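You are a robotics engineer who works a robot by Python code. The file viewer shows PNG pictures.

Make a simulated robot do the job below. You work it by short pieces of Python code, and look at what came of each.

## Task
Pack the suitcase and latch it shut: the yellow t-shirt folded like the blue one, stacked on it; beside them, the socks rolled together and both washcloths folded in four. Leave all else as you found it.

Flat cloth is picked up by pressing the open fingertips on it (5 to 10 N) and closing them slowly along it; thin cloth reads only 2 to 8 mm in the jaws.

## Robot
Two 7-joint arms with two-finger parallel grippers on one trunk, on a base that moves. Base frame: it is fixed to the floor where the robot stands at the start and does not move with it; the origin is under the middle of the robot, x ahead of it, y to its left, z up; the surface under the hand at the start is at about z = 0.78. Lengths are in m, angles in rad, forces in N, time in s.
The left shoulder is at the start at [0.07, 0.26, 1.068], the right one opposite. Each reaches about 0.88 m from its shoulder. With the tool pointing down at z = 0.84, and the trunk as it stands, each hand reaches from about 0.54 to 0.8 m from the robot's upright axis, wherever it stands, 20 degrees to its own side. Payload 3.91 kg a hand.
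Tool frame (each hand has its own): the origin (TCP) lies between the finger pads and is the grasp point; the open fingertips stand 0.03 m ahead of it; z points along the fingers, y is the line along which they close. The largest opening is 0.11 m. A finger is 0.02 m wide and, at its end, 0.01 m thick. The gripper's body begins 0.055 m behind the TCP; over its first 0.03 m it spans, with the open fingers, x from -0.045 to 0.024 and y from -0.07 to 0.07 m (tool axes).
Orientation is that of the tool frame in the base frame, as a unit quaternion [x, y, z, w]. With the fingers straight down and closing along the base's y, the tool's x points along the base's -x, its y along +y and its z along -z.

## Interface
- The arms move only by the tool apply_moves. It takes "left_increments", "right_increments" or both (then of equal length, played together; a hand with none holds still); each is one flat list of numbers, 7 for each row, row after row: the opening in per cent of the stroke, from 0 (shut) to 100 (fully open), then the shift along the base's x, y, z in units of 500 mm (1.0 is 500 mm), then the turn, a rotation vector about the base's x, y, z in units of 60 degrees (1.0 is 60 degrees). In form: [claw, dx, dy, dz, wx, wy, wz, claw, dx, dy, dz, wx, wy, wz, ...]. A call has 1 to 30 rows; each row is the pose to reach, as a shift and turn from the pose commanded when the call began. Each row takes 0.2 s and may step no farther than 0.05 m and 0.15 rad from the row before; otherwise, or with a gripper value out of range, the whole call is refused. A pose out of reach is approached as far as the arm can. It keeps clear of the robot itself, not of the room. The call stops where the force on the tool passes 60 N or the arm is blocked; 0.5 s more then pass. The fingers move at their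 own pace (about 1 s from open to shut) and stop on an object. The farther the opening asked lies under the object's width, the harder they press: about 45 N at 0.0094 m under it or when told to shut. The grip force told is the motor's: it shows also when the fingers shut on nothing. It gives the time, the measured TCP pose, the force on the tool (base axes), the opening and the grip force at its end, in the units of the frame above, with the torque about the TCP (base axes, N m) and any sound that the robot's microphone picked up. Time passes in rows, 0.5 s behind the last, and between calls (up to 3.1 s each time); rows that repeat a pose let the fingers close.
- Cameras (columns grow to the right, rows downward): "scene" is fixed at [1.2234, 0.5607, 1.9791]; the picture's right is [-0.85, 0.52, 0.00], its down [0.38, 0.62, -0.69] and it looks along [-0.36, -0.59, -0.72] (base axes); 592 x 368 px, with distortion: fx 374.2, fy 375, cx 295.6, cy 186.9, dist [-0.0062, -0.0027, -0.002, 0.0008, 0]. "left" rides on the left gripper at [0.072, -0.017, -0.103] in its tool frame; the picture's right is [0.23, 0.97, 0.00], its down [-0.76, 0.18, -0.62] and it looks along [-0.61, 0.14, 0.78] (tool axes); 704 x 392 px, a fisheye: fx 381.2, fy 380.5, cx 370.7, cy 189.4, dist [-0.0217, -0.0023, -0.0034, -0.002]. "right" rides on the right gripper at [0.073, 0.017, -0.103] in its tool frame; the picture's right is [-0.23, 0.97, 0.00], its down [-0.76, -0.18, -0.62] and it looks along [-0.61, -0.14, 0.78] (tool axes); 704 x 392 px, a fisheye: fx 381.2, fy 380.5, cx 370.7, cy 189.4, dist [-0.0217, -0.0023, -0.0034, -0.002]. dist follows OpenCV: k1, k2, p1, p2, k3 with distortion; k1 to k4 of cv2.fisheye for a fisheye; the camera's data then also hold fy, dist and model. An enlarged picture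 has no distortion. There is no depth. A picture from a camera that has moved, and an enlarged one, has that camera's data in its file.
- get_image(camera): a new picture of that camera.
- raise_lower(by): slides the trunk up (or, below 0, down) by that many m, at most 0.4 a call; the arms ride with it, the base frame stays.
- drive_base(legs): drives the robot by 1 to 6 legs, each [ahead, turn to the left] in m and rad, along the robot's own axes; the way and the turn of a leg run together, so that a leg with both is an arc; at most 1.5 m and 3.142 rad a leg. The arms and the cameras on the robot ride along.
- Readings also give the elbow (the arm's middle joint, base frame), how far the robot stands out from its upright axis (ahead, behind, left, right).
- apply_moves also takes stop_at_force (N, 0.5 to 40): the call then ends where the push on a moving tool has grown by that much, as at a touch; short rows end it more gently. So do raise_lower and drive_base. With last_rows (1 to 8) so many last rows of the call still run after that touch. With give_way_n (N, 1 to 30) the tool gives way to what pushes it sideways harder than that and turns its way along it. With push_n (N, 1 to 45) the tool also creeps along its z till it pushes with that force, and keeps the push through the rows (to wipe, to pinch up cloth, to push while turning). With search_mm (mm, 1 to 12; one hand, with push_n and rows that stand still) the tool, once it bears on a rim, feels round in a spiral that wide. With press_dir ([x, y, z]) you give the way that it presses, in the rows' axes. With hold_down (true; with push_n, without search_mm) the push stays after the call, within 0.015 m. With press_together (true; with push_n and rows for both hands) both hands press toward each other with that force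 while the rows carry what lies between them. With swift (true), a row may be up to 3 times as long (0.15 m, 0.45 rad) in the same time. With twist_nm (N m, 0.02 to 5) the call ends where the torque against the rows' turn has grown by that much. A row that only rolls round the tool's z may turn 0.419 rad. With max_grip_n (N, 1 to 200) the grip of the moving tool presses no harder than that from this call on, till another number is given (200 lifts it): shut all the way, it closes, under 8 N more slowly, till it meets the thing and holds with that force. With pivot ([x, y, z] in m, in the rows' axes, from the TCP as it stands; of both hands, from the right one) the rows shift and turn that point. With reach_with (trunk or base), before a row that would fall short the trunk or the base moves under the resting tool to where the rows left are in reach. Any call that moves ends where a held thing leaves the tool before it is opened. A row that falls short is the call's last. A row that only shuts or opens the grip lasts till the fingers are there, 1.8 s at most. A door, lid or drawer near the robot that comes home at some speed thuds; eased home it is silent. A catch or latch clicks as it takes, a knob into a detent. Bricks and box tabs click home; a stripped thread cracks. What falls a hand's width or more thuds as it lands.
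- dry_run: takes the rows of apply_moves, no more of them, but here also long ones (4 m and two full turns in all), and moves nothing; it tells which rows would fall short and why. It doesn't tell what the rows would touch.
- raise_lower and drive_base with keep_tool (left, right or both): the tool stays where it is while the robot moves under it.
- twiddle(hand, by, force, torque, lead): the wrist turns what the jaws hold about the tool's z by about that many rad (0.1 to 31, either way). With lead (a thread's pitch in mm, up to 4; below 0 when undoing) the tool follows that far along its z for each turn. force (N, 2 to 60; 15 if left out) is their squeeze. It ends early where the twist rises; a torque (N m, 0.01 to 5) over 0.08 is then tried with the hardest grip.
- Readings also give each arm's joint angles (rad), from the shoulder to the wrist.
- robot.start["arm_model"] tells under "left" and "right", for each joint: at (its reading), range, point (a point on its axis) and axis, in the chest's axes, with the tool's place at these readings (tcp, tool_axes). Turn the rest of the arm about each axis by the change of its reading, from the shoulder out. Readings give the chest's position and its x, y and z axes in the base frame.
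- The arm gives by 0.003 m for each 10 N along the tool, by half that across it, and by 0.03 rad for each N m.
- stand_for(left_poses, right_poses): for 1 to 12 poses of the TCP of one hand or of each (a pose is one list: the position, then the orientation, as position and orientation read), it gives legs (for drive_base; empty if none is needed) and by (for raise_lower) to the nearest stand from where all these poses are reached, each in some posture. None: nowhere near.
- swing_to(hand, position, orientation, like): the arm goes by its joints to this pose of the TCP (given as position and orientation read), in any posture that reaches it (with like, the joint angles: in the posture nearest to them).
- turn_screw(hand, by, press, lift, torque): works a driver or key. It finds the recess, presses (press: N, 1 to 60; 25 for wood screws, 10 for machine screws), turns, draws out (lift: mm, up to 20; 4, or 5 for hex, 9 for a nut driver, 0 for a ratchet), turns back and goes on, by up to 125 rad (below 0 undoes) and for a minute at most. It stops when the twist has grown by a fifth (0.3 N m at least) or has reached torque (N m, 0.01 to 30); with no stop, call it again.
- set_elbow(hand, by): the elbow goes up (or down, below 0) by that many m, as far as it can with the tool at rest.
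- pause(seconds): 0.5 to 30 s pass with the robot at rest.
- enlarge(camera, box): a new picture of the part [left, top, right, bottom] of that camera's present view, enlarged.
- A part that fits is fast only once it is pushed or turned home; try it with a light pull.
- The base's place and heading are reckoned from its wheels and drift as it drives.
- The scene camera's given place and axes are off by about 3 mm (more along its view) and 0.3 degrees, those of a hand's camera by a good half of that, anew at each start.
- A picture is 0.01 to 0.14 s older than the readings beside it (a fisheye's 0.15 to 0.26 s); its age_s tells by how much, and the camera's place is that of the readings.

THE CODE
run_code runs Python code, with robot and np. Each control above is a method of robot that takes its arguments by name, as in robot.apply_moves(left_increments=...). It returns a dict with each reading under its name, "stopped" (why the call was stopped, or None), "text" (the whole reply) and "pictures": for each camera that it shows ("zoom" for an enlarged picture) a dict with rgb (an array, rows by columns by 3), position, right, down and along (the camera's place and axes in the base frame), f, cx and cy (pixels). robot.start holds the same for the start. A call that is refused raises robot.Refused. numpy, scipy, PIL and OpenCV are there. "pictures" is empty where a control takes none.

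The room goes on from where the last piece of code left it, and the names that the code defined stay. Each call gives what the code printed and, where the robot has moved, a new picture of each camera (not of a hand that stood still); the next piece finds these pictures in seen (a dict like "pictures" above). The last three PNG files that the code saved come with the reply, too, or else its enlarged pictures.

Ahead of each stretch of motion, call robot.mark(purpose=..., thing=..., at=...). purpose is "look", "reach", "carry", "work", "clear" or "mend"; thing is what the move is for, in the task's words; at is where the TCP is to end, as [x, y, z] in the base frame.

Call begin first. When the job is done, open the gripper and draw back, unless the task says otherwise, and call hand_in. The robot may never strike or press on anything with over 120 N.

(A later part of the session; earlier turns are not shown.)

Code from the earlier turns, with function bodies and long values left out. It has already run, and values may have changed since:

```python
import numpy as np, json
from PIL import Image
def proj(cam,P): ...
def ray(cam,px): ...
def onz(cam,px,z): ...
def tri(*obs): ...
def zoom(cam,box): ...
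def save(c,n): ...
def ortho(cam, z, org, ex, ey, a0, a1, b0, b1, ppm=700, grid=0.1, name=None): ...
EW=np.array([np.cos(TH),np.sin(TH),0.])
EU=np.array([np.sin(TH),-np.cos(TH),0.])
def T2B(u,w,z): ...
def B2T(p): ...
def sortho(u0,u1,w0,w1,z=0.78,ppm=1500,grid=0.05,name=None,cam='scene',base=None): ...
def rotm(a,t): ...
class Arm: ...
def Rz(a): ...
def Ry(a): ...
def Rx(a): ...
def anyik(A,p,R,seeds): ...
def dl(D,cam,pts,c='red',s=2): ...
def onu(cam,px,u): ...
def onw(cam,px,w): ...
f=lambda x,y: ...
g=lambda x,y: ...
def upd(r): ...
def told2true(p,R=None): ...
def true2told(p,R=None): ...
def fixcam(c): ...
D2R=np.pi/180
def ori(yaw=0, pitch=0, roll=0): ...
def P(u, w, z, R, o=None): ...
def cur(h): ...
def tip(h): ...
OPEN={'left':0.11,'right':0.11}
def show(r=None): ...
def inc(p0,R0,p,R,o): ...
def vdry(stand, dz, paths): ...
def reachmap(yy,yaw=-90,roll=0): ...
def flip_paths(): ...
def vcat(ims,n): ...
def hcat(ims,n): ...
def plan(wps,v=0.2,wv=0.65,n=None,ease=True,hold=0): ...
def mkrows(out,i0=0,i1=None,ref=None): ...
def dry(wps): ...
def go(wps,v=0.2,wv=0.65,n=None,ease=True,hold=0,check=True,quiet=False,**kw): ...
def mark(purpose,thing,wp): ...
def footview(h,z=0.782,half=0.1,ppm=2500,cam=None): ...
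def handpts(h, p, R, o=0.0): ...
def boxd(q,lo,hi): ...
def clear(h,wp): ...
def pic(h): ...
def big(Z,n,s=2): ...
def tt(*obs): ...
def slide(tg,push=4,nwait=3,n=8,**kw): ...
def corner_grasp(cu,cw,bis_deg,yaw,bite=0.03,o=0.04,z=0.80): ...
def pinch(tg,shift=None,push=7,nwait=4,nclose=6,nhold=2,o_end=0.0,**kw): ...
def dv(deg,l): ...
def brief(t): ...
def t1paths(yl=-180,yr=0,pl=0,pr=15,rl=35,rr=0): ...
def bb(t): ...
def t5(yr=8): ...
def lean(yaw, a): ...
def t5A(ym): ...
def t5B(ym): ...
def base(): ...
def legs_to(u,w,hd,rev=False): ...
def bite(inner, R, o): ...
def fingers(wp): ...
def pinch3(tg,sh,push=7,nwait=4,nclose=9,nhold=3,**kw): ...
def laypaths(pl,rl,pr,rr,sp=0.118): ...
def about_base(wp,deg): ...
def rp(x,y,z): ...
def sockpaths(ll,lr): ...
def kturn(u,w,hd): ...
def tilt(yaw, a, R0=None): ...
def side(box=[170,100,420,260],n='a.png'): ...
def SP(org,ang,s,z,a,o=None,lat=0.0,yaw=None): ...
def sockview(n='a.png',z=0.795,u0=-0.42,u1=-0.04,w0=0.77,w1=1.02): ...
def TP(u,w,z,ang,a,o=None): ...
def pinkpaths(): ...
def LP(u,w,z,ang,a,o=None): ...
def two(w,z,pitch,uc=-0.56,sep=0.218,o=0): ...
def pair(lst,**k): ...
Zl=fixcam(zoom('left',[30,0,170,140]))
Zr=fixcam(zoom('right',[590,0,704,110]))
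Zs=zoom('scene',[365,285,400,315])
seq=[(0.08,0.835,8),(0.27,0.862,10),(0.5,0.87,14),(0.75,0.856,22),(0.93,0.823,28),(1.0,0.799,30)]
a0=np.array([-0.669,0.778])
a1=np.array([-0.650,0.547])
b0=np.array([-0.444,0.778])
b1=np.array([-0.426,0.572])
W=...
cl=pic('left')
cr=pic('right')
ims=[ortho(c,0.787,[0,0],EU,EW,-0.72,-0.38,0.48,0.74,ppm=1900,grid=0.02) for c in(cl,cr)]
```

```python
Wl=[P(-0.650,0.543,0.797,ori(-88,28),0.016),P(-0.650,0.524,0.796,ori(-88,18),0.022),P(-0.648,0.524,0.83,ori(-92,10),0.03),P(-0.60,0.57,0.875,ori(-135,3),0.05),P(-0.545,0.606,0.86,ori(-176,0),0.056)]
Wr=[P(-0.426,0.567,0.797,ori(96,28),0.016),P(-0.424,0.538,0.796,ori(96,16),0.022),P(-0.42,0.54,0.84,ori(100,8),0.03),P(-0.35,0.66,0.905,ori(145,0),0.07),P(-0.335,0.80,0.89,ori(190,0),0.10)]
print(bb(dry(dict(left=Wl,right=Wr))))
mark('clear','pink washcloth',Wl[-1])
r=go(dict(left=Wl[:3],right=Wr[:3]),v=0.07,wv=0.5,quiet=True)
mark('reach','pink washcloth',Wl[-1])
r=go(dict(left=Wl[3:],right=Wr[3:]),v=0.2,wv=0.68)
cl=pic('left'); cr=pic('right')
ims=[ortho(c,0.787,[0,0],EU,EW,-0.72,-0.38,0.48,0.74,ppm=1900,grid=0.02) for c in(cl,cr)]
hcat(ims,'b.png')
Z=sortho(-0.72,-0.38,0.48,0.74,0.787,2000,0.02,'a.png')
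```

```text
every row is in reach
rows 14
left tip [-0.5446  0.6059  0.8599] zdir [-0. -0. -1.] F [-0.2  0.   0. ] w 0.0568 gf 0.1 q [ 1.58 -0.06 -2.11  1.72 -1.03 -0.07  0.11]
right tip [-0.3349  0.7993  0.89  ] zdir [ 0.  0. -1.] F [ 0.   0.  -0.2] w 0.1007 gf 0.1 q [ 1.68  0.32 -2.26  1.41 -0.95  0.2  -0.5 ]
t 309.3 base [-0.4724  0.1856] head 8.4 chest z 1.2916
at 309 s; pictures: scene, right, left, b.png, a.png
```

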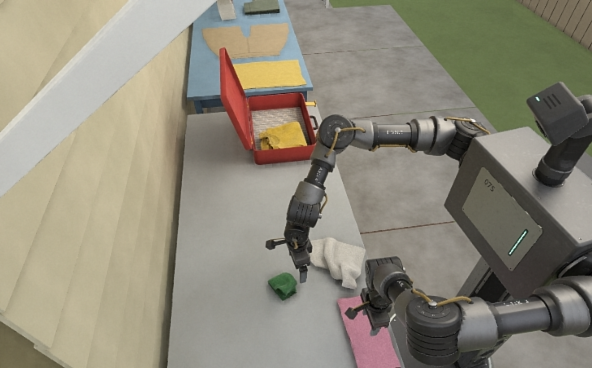

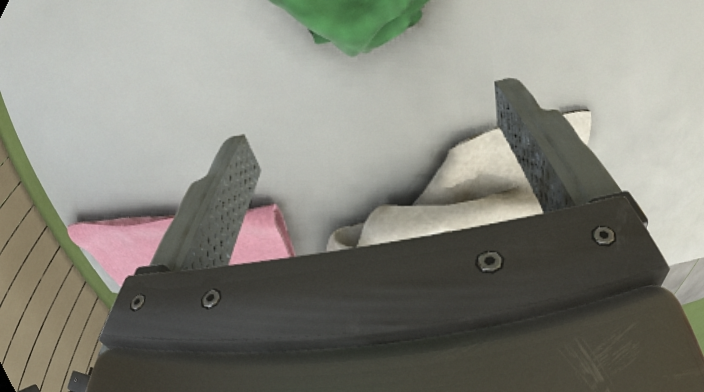

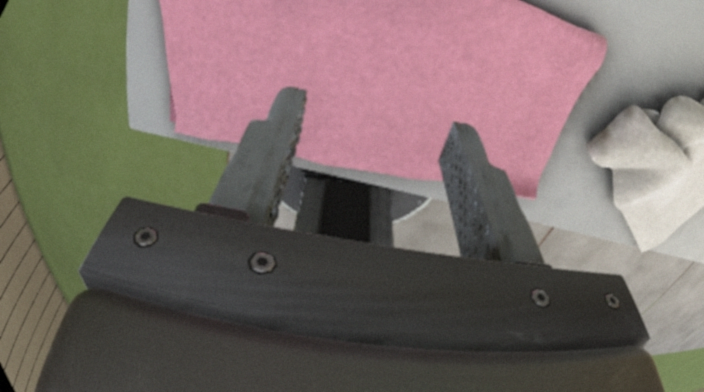

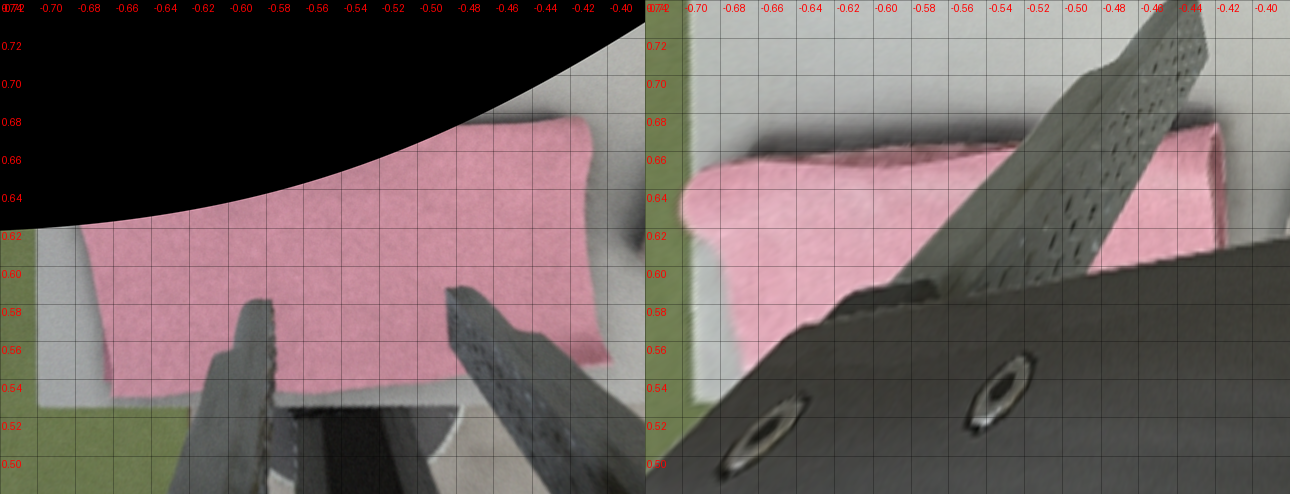

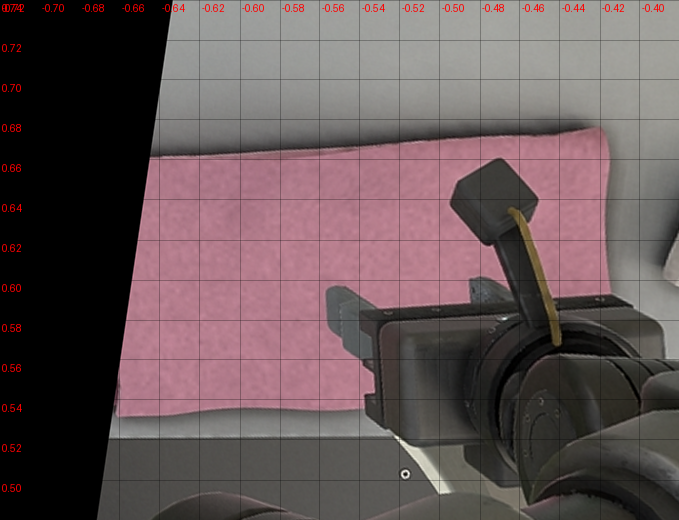

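```python
wp=P(-0.540,0.603,0.80,ori(-175),0.06)
mark('reach','pink washcloth',wp)
go(dict(left=[wp]),v=0.12,quiet=True)
r=pinch3(dict(left=P(-0.540,0.603,0.789,ori(-175),0.06)),dict(left=(0,0,0)),push=8,nwait=4,nclose=11,nhold=6)
cl=pic('left'); cr=pic('right')
Z=zoom('scene',[325,285,405,368]); big(Z,'b.png',2)
Zr=zoom('right',[60,170,320,300]); save(Zr,'a.png')
```

```text
left tip [-0.5394  0.6033  0.7874] zdir [-0.01  0.   -1.  ] F [0.6 0.3 6.4] w 0.0089 gf 37.8 q [ 1.43 -0.11 -2.2   1.56 -0.96 -0.13  0.04]
right tip [-0.3345  0.7995  0.8904] zdir [ 0.  0. -1.] F [ 0.   0.  -0.3] w 0.1007 gf 0.1 q [ 1.69  0.32 -2.26  1.41 -0.95  0.2  -0.5 ]
t 318.1 base [-0.4724  0.1856] head 8.4 chest z 1.2903
at 318 s; pictures: scene, left, b.png, a.png
```

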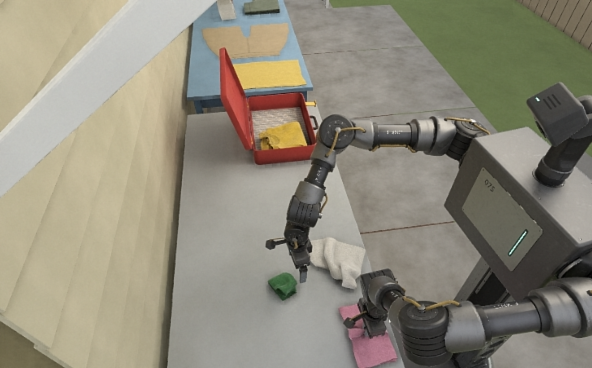

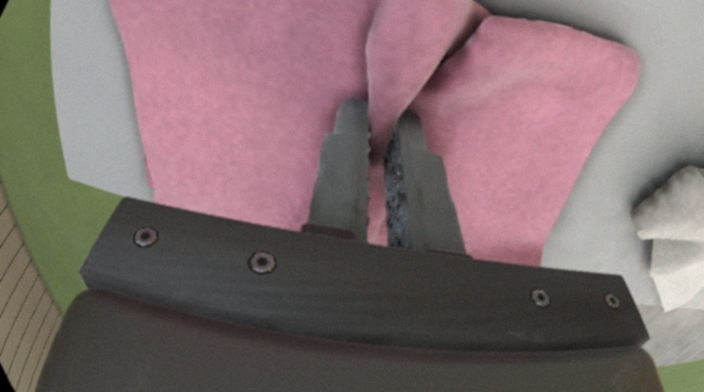

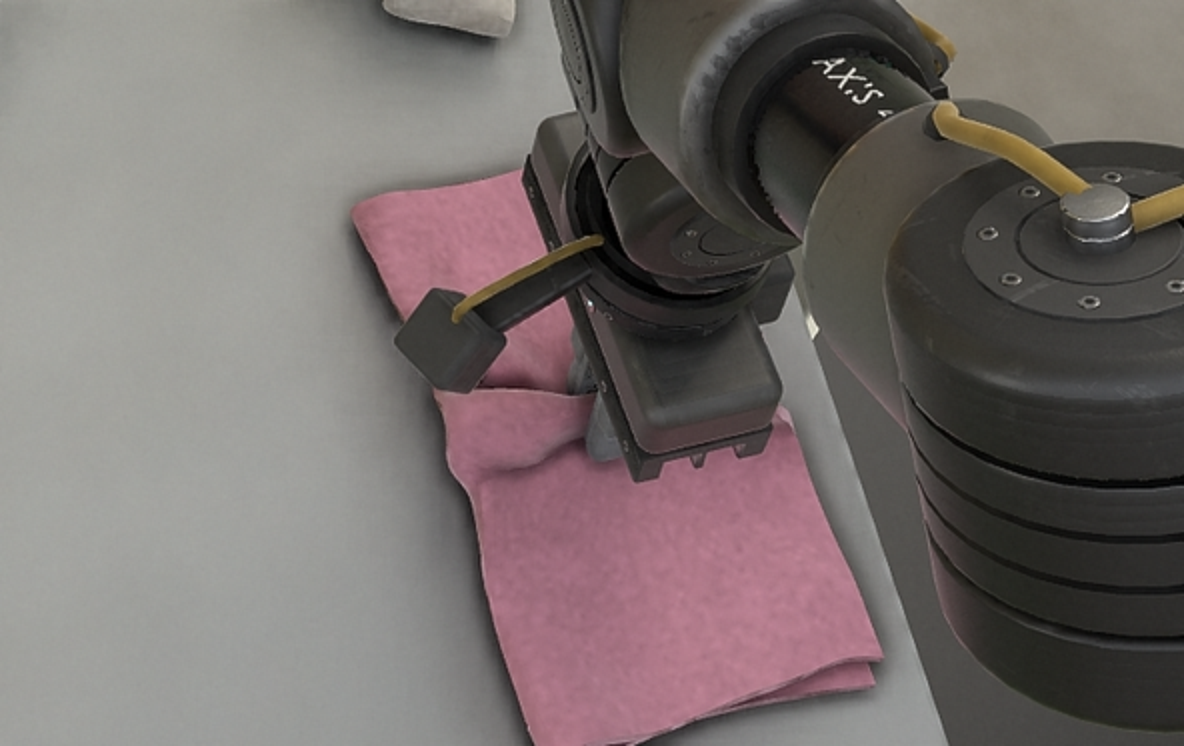

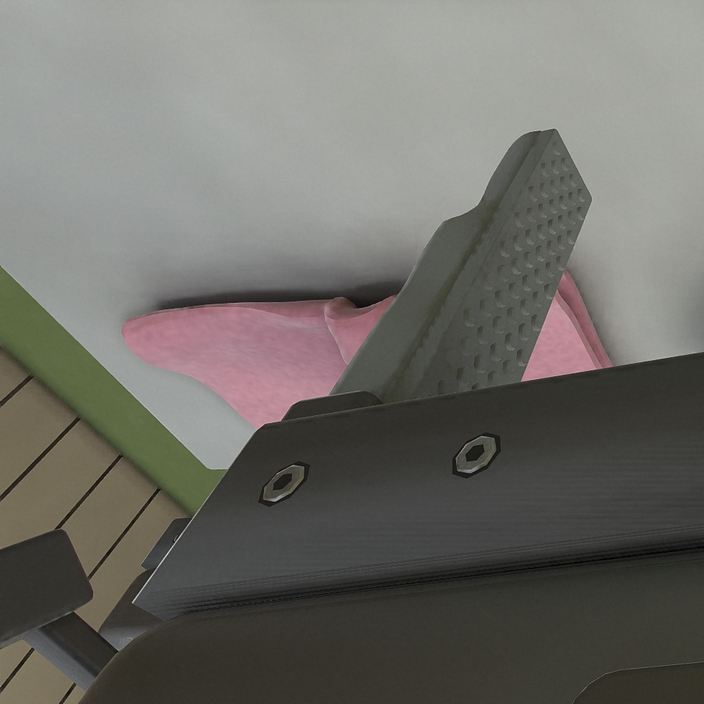

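```python
print(B2T(onz(Z,g(875,688),0.785)),B2T(onz(Z,g(883,657),0.789)),B2T(onz(Z,g(352,208),0.79)))
ims=[ortho(cl,0.787,[0,0],EU,EW,-0.72,-0.38,0.48,0.74,ppm=1900,grid=0.02),ortho(Z,0.787,[0,0],EU,EW,-0.72,-0.38,0.48,0.74,ppm=1900,grid=0.02)]
hcat(ims,'b.png')
Zl=zoom('left',[290,0,500,250]); save(Zl,'a.png')
```

```text
[-0.6434  0.5388  0.785 ] [-0.6352  0.534   0.789 ] [-0.4505  0.6779  0.79  ]
at 318 s; pictures: b.png, a.png
```

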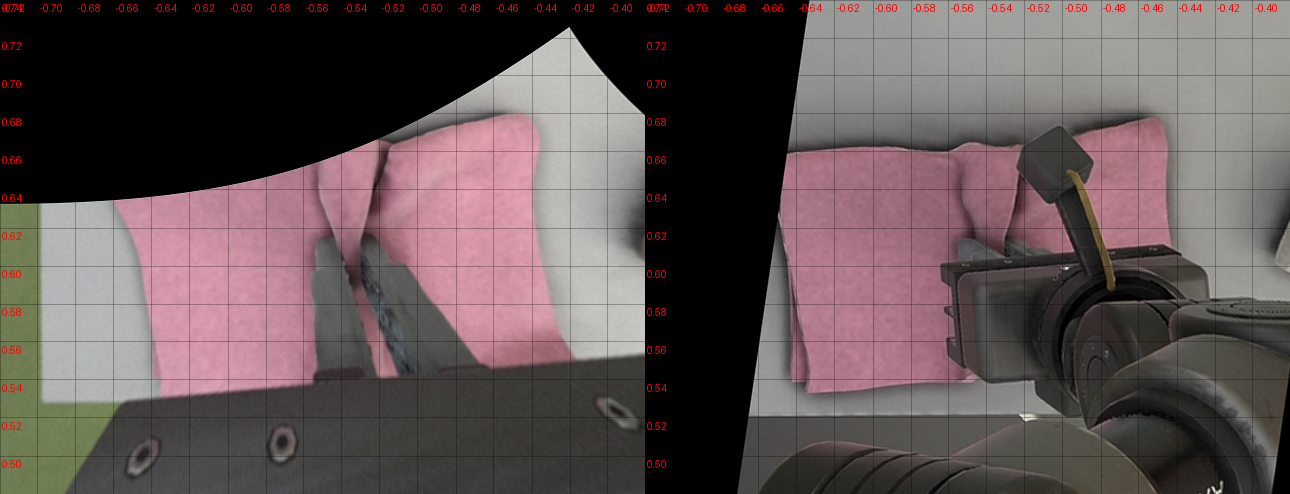

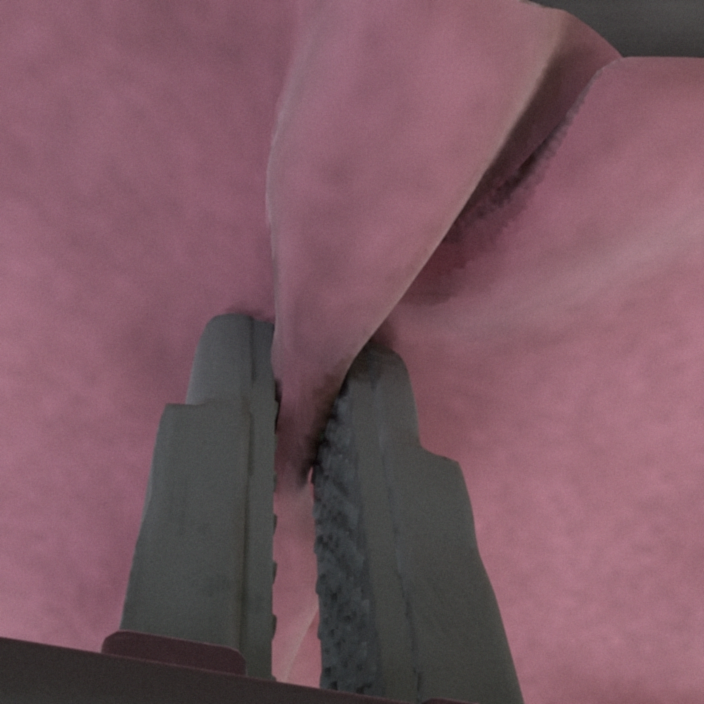

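```python
L=[P(-0.540,0.604,0.80,ori(-175),0),P(-0.540,0.605,0.82,ori(-175),0),P(-0.540,0.606,0.845,ori(-175),0)]
Rr=[TP(-0.344,0.853,0.868,211,0,0.11),TP(-0.344,0.855,0.825,211,0,0.11),TP(-0.344,0.855,0.786,211,0,0.11)]
mark('work','pink washcloth',L[-1])
r=go(dict(left=L,right=Rr),v=0.1)
Z=zoom('scene',[325,285,405,368]); big(Z,'b.png',2)
```

```text
rows 10
left tip [-0.5408  0.6054  0.8423] zdir [-0. -0. -1.] F [ 0.1 -0.1 -0.3] w 0.0086 gf 36.9 q [ 1.52 -0.06 -2.1   1.68 -1.05 -0.09  0.1 ]
right tip [-0.3446  0.8548  0.7858] zdir [ 0.   -0.01 -1.  ] F [ 0.1 -0.2 -0.3] w 0.1089 gf 0.0 q [ 1.37  0.12 -2.24  0.71 -0.94  0.36 -1.18]
t 320.5 base [-0.4724  0.1856] head 8.4 chest z 1.2899
at 321 s; pictures: scene, right, left, b.png
```

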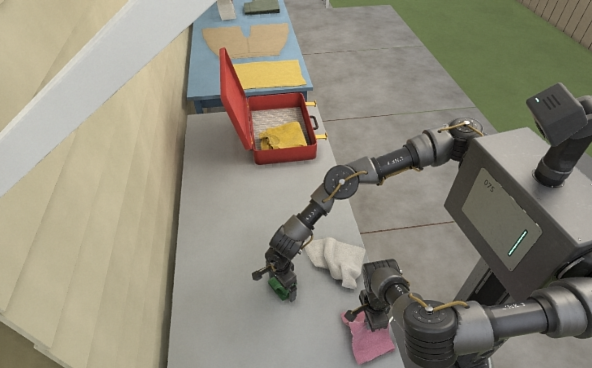

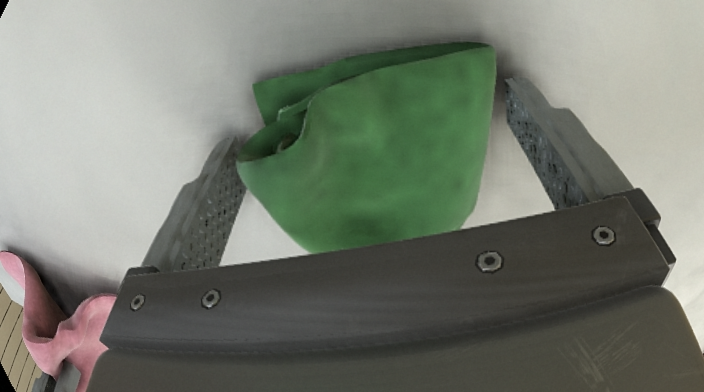

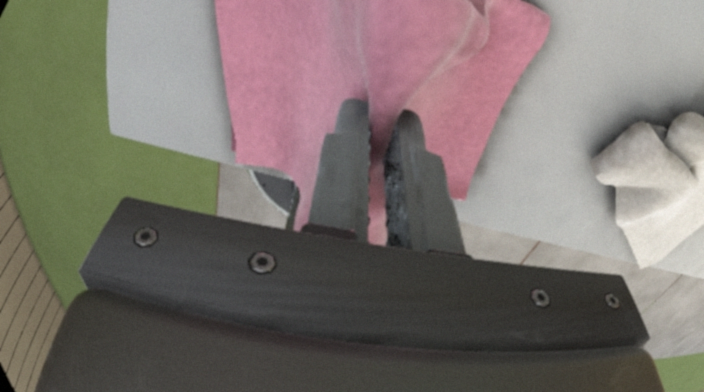

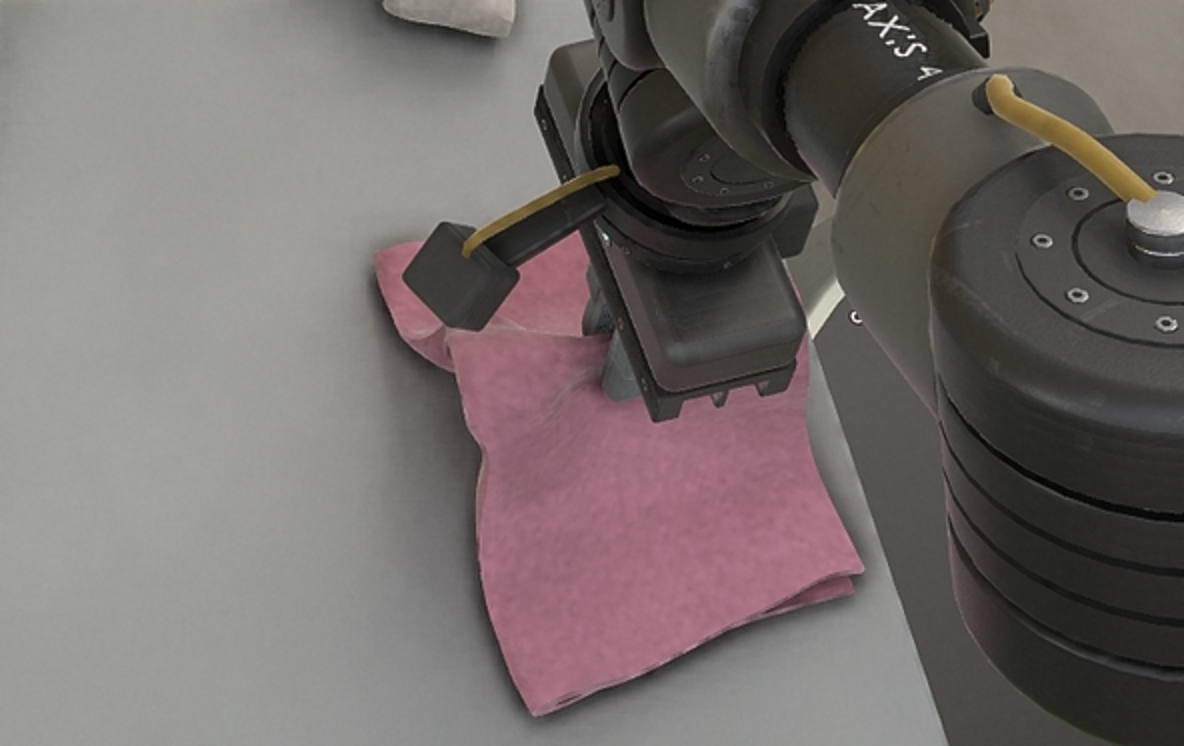

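```python
L=[P(-0.540,0.612,0.90,ori(-176),0),P(-0.540,0.622,0.96,ori(-178),0)]
Rr=[TP(-0.344,0.855,0.785,211,0,0.075),TP(-0.344,0.855,0.785,211,0,0.04)]
mark('reach','socks',Rr[-1])
r=go(dict(left=L,right=Rr),v=0.06,hold=2)
Z=zoom('scene',[250,255,400,368]); big(Z,'b.png',2)
```

```text
rows 14
left tip [-0.5397  0.6225  0.9602] zdir [ 0. -0. -1.] F [ 0.1  0.  -0.3] w 0.0086 gf 37.2 q [ 1.75 -0.02 -1.96  1.8  -1.15  0.1   0.12]
right tip [-0.3435  0.8554  0.7851] zdir [ 0.  0. -1.] F [ 0.2 -0.   0.2] w 0.0396 gf 1.0 q [ 1.37  0.12 -2.24  0.71 -0.93  0.35 -1.19]
t 323.5 base [-0.4724  0.1856] head 8.4 chest z 1.2914
at 324 s; pictures: scene, right, left, b.png
```

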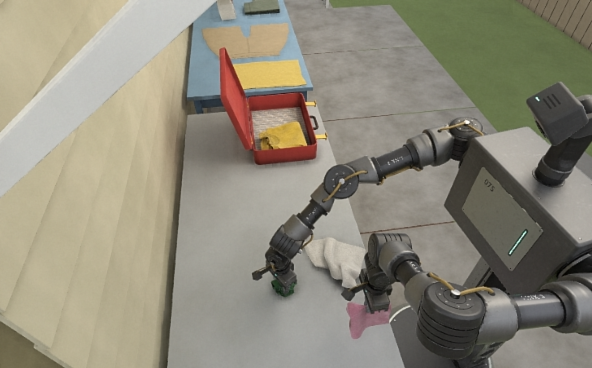

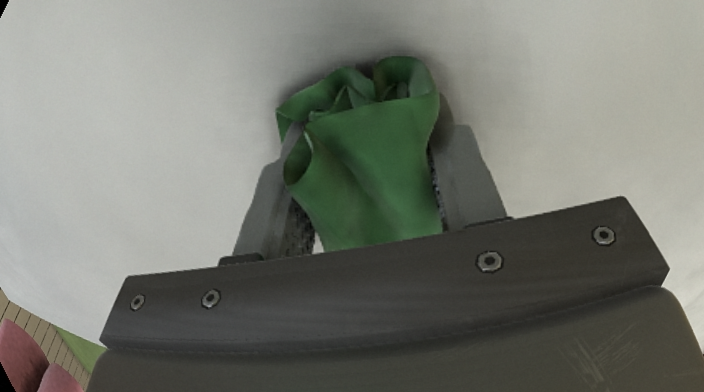

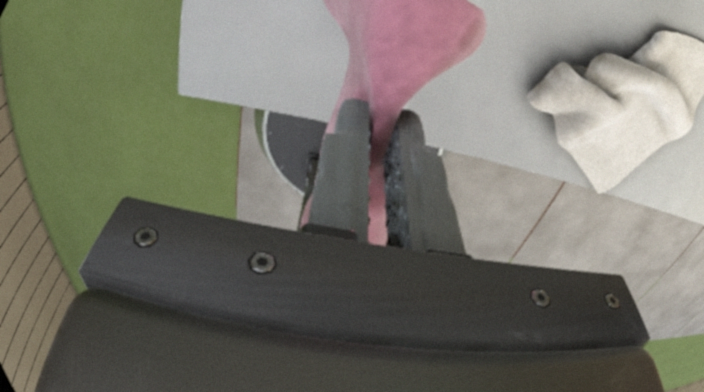

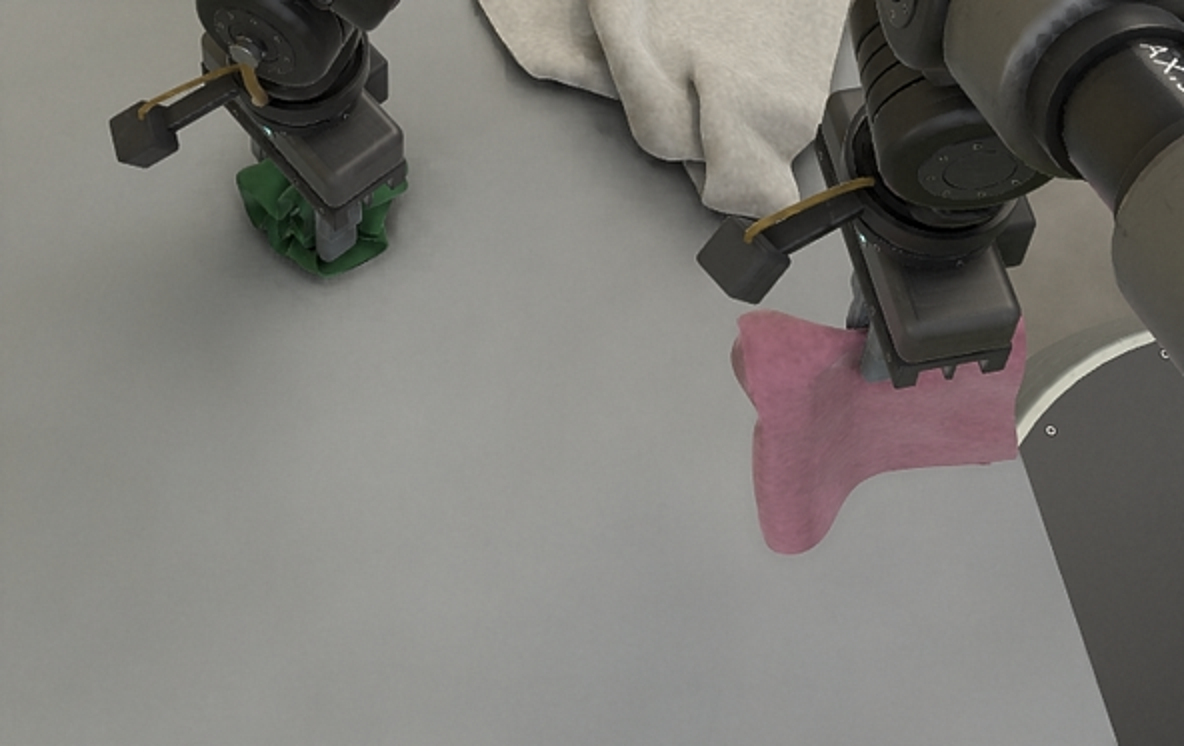

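```python
Z=zoom('scene',[266,268,306,302]); big(Z,'a.png',2)
Z2=zoom('right',[240,30,480,260]); save(Z2,'b.png')
```

```text
at 324 s; pictures: a.png, b.png
```

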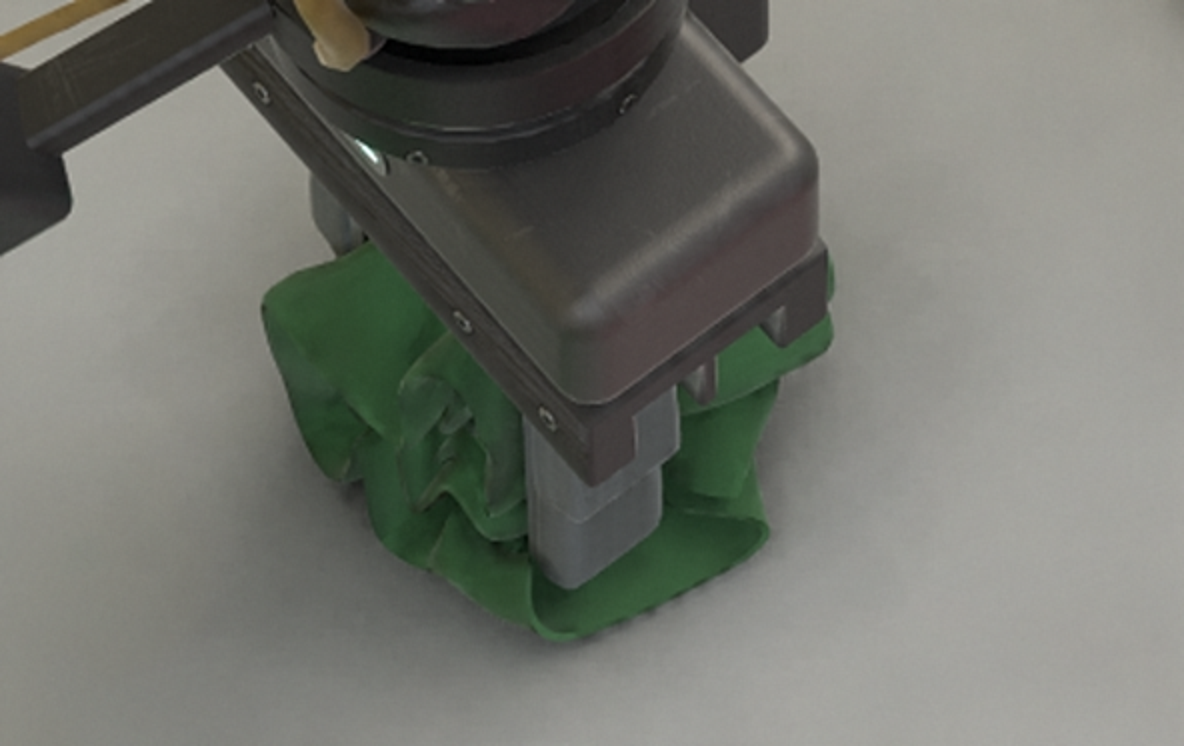

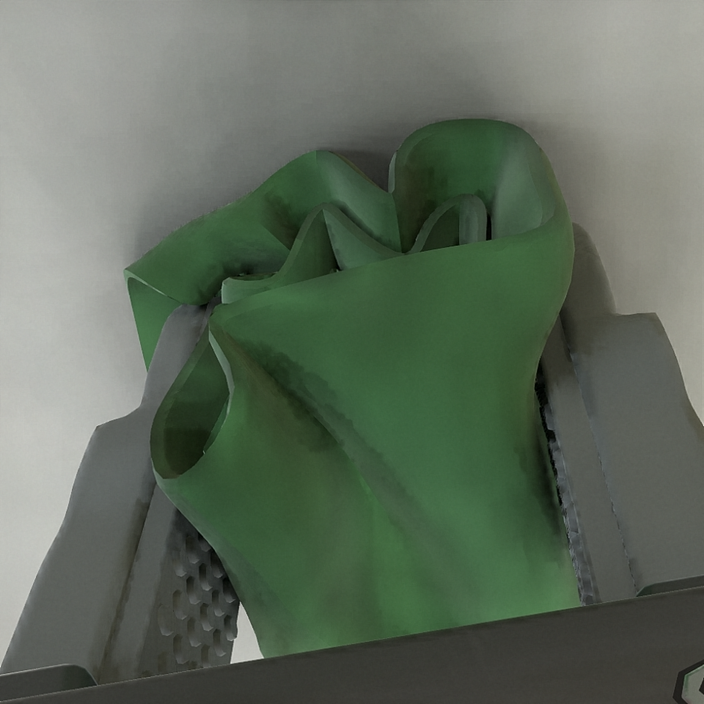

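```python
p,R=cur('right')
out={'right':[(p,R,0.0)]*3}
r=upd(robot.apply_moves(**mkrows(out),max_grip_n=5)); OPEN['right']=0; show(r)
wp=TP(-0.344,0.85,0.835,211,0,0)
mark('carry','socks',wp)
r=go(dict(right=[wp]),v=0.08)
Z=zoom('scene',[262,262,310,302]); big(Z,'a.png',2)
Z2=zoom('right',[240,0,480,260]); save(Z2,'b.png')
```

```text
left tip [-0.5396  0.6224  0.9601] zdir [ 0. -0. -1.] F [ 0.1  0.1 -0.1] w 0.0086 gf 36.4 q [ 1.75 -0.02 -1.96  1.8  -1.15  0.1   0.12]
right tip [-0.3434  0.8556  0.7851] zdir [-0. -0. -1.] F [ 0.  -0.1  0.5] w 0.0234 gf 3.7 q [ 1.37  0.12 -2.24  0.71 -0.94  0.35 -1.19]
t 326.1 base [-0.4724  0.1856] head 8.4 chest z 1.2914
rows 6
left tip [-0.5397  0.6225  0.9601] zdir [ 0. -0. -1.] F [ 0.   0.2 -0.4] w 0.0086 gf 36.7 q [ 1.75 -0.02 -1.96  1.8  -1.15  0.1   0.12]
right tip [-0.3442  0.8495  0.8346] zdir [ 0. -0. -1.] F [ 0.  -0.1 -0.5] w 0.0234 gf 3.0 q [ 1.48  0.2  -2.17  0.94 -1.01  0.27 -1.13]
t 327.7 base [-0.4724  0.1856] head 8.4 chest z 1.2914
at 328 s; pictures: scene, right, a.png, b.png
```

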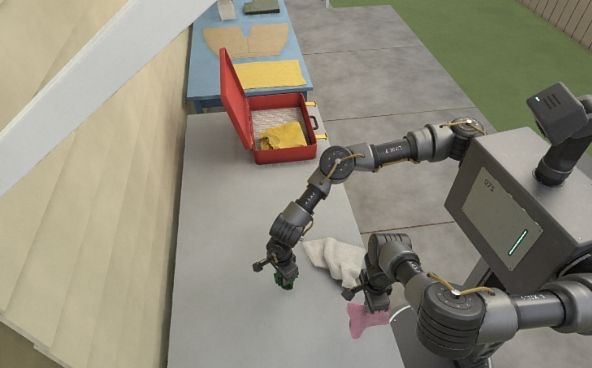

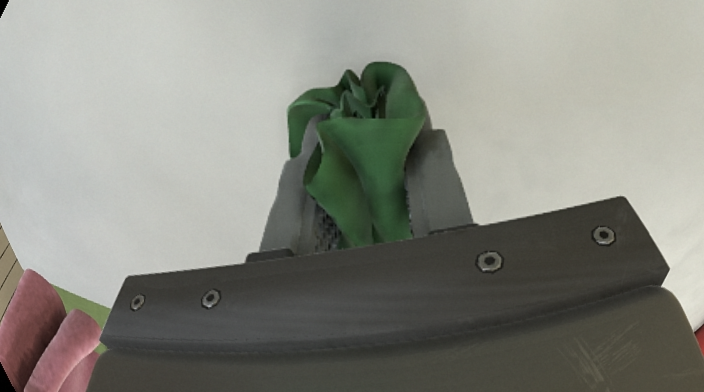

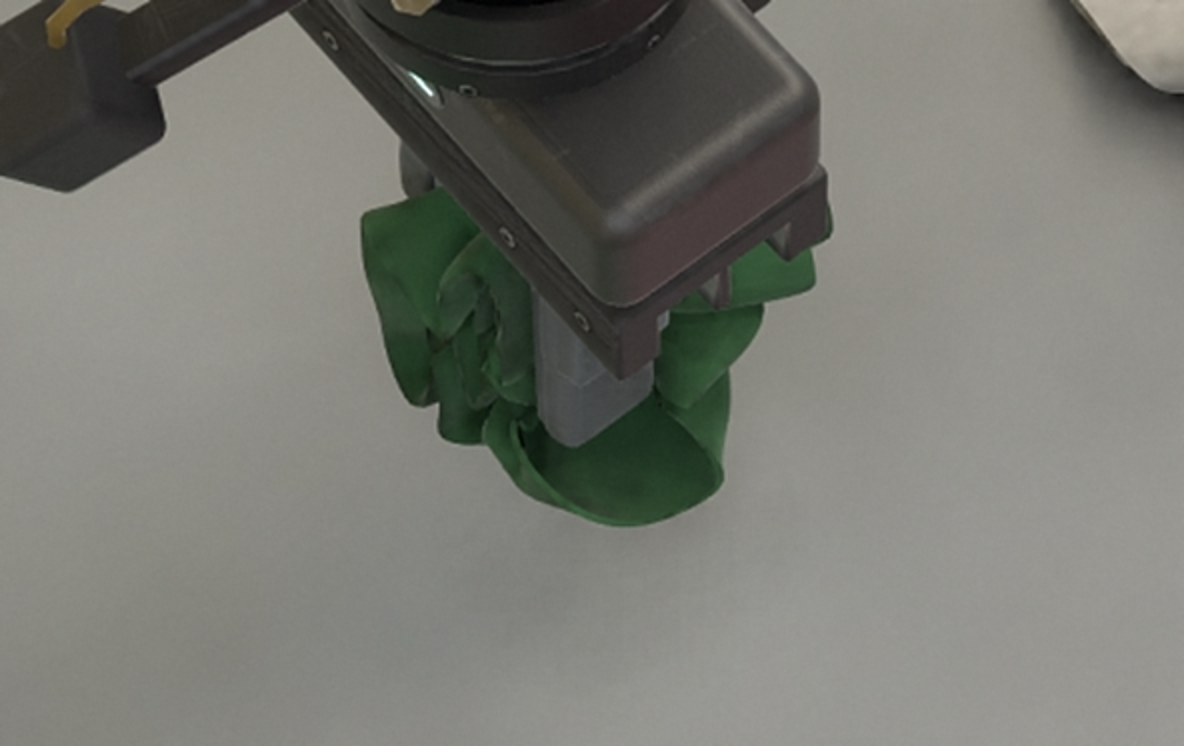

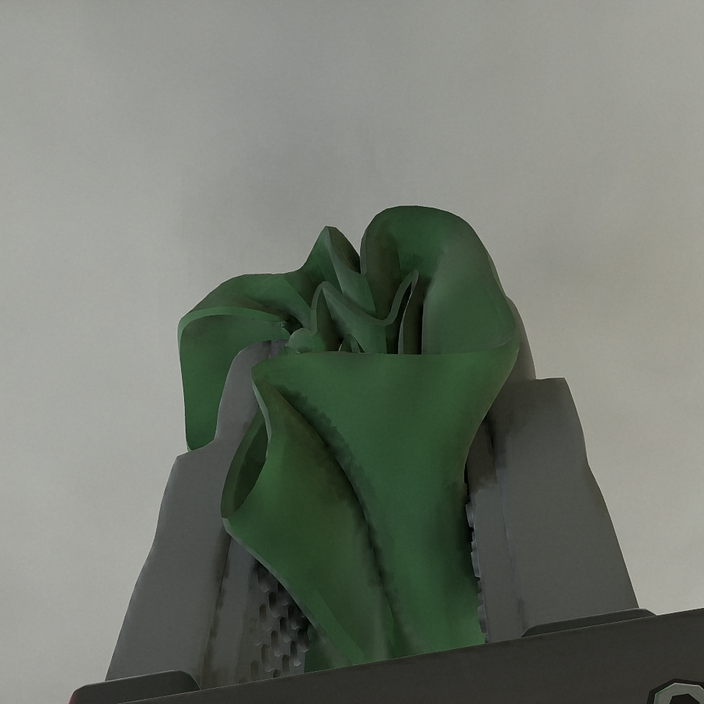

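```python
def LT(u,w,z,a,pit=0,o=0,yaw=-180):  # wrist leaned toward -u by a, toward the robot by pit
    return P(u,w,z,rotm(EU,pit*D2R)@tilt(180,a,ori(yaw)),o)
wc=0.823
pl=[LT(0.76,0.74,1.03,5,8),LT(0.80,wc,0.985,8,8),LT(0.795,wc,0.93,10,6),LT(0.75,wc,0.895,14,5),LT(0.70,wc,0.86,18,4),LT(0.66,wc,0.827,20,3),LT(0.632,wc,0.806,22,3),LT(0.61,wc,0.806,18,3,0.03),LT(0.60,0.80,0.88,10,5,0.03)]
for w_ in pl: print(B2T(w_[0]+0.03*w_[1][:,2]).round(3),clear('left',(w_[0],w_[1],max(w_[2],0.009))))
pr=[P(0.62,0.70,0.97,ori(270,10),0.023),P(0.567,0.83,0.88,ori(270,18),0.023),P(0.567,0.858,0.795,ori(270,20),0.05)]
for w_ in pr: print(clear('right',w_))
for st in [(0.45,0.27,-20),(0.5,0.27,-20),(0.52,0.26,-25),(0.52,0.26,-12),(0.47,0.30,-28),(0.45,0.32,-20)]:
    print(st,round(np.hypot(st[0]-0.70,st[1]-0.565),3),bb(vdry(st,0.222,dict(left=pl,right=[P(0.80,0.50,1.0,ori(230,0))]*len(pl)))['text']),'||',bb(vdry(st,0.222,dict(right=pr,left=[P(0.3,0.7,1.0,ori(-150,0))]*3))['text']))
```

```text
[0.76 0.74 1.03] {'finger': (0.16, 0.197, 0.246), 'body': (0.241, 0.217, 0.321), 'cam': (0.29, 0.169, 0.374), 'wrist': (0.322, 0.226, 0.408)}
[0.8   0.823 0.985] {'finger': (0.119, 0.11, 0.2), 'body': (0.187, 0.123, 0.271), 'cam': (0.241, 0.075, 0.327), 'wrist': (0.274, 0.135, 0.36)}
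[0.795 0.823 0.93 ] {'finger': (0.065, 0.093, 0.145), 'body': (0.134, 0.104, 0.215), 'cam': (0.183, 0.055, 0.268), 'wrist': (0.22, 0.112, 0.305)}
[0.75  0.823 0.895] {'finger': (0.026, 0.079, 0.109), 'body': (0.107, 0.091, 0.175), 'cam': (0.146, 0.041, 0.228), 'wrist': (0.191, 0.098, 0.265)}
[0.7   0.823 0.86 ] {'finger': (0.029, 0.076, 0.073), 'body': (0.078, 0.078, 0.135), 'cam': (0.104, 0.027, 0.187), 'wrist': (0.154, 0.084, 0.223)}
[0.66  0.823 0.827] {'finger': (0.067, 0.084, 0.04), 'body': (0.059, 0.067, 0.1), 'cam': (0.067, 0.015, 0.151), 'wrist': (0.118, 0.071, 0.187)}
[0.632 0.823 0.806] {'finger': (0.067, 0.08, 0.018), 'body': (0.056, 0.065, 0.075), 'cam': (0.044, 0.008, 0.127), 'wrist': (0.096, 0.065, 0.162)}
[0.61  0.823 0.806] {'finger': (0.067, 0.08, 0.016), 'body': (0.056, 0.065, 0.082), 'cam': (0.049, 0.01, 0.133), 'wrist': (0.101, 0.066, 0.169)}
[0.6  0.8  0.88] {'finger': (0.09, 0.099, 0.093), 'body': (0.119, 0.111, 0.166), 'cam': (0.136, 0.06, 0.218), 'wrist': (0.191, 0.117, 0.255)}
{'finger': (0.116, 0.208, 0.185), 'body': (0.175, 0.203, 0.261), 'cam': (0.231, 0.248, 0.309), 'wrist': (0.261, 0.255, 0.347)}
{'finger': (0.052, 0.06, 0.092), 'body': (0.119, 0.069, 0.158), 'cam': (0.159, 0.116, 0.214), 'wrist': (0.192, 0.129, 0.244)}
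{'finger': (0.007, 0.046, 0.001), 'body': (0.032, 0.022, 0.07), 'cam': (0.074, 0.07, 0.128), 'wrist': (0.117, 0.085, 0.155)}
(0.45, 0.27, -20) 0.387 left : row 2, 3 (row 2: joint 2 at its end; short by 0.057 m and 0.017 rad) | right : row 1, 2, 3, 4, 5, 6, 7, 8, 9 (row 1: joint 3, 4 at its end; short by 0.011 m and 0.017 rad; the last pose is in reach with the trunk moved by 0.05 m) || every row is in reach
(0.5, 0.27, -20) 0.356 right : row 1, 2, 3, 4, 5, 6, 7, 8, 9 (row 1: joint 3, 4 at its end; short by 0.02 m and 0.052 rad; the last pose is in reach with the trunk moved by 0.1 m) || left : row 1, 2 (row 1: joint 3, 4 at its end; short by 0.011 m and 0.035 rad)
(0.52, 0.26, -25) 0.354 every row is in reach || left : row 1, 2, 3 (row 1: joint 3, 4 at its end; short by 0.112 m and 0.297 rad; the last pose is in reach with the trunk moved by 0.05 m) | right : row 2, 3 (row 2: the arm would meet the robot's body; short by 0.023 m and 0.017 rad; no clear posture reaches the last pose from here; it does with the tool turned by [0.087, -0.524, 0.0] rad about the base axes)
(0.52, 0.26, -12) 0.354 left : row 2, 3 (row 2: joint 2 at its end; short by 0.035 m and 0.017 rad) | right : row 1, 2, 3, 4, 5, 6, 7, 8, 9 (row 1: joint 3, 4 at its end; short by 0.05 m and 0.087 rad; the last pose is in reach with the trunk moved by -0.25 m) || every row is in reach
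(0.47, 0.3, -28) 0.351 right : row 1, 2 (row 1: joint 4 at its end; short by 0.008 m and 0.017 rad; the last pose is in reach with the trunk moved by 0.05 m) || left : row 1, 2, 3 (row 1: joint 3, 4 at its end; short by 0.143 m and 0.419 rad; the last pose is in reach with the trunk moved by -0.3 m) | right : row 3 (row 3: the arm would meet the robot's body; short by 0.011 m and 0.0 rad; no clear posture reaches the last pose from here; it does with the tool turned by [0.122, -0.506, 0.0] rad about the base axes)
(0.45, 0.32, -20) 0.35 left : row 2, 3 (row 2: joint 2 at its end; short by 0.039 m and 0.017 rad) | right : row 1, 2, 3, 4, 5, 6, 7, 8, 9 (row 1: joint 3, 4 at its end; short by 0.057 m and 0.122 rad; the last pose is in reach with the trunk moved by -0.3 m) || left : row 1, 2, 3 (row 1: joint 3, 4 at its end; short by 0.072 m and 0.227 rad; the last pose is in reach with the trunk moved by 0.1 m)
at 328 s; pictures: scene
```

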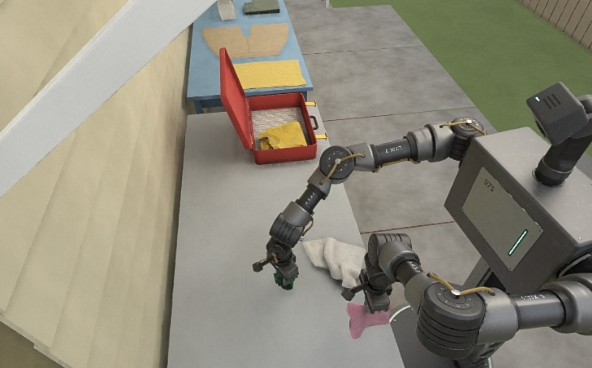

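```python
def rel(ah,lf,z,yaw,o=None,pit=0,b=None):
    b=base() if b is None else b; h=b[2]*D2R
    u=b[0]-ah*np.sin(h)-lf*np.cos(h); w=b[1]+ah*np.cos(h)-lf*np.sin(h)
    return P(u,w,z,Rz(h)@ori(yaw,pit),o)
W=dict(left=[rel(0.50,0.06,1.04,-160,0)],right=[rel(0.45,-0.25,1.0,240,0)])
print(bb(dry(W)))
mark('carry','pink washcloth and socks',LT(0.632,wc,0.806,22,3))
r=go(W,v=0.2,wv=0.5)
L=legs_to(0.49,0.265,-21); print(L)
r=upd(robot.drive_base(legs=L)); show(r)
cl=pic('left'); cr=pic('right')
vcat([Image.fromarray(cl['rgb']),Image.fromarray(cr['rgb'])],'a.png')
big(zoom('scene',[215,60,365,175]),'b.png',2)
```

```text
every row is in reach
rows 9
left tip [-0.6043  0.6718  1.0401] zdir [ 0.  0. -1.] F [ 0.1  0.2 -0.4] w 0.0086 gf 36.4 q [ 1.92  0.13 -1.95  1.75 -1.18  0.28  0.38]
right tip [-0.2914  0.6675  1.0006] zdir [-0.  0. -1.] F [-0.1 -0.1 -0.5] w 0.0205 gf 3.3 q [ 1.9   0.62 -2.05  2.13 -1.19  0.08 -1.16]
t 330.7 base [-0.4724  0.1856] head 8.4 chest z 1.2912
[[0.0, -1.6342803240852686], [0.9656791997244492, 0.0], [0.0, 1.1219721300777776]]
left tip [0.6188 0.7626 1.04  ] zdir [-0.  0. -1.] F [0.1 0.2 0. ] w 0.0083 gf 35.2 q [ 1.92  0.13 -1.95  1.75 -1.19  0.28  0.39]
right tip [0.8911 0.6075 1.0005] zdir [-0.  0. -1.] F [-0.2 -0.2 -0.3] w 0.0165 gf 4.7 q [ 1.89  0.62 -2.05  2.13 -1.19  0.07 -1.16]
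t 352.7 base [0.5037 0.2721] head -20.8 chest z 1.2912
at 353 s; pictures: scene, right, left, a.png, b.png
```

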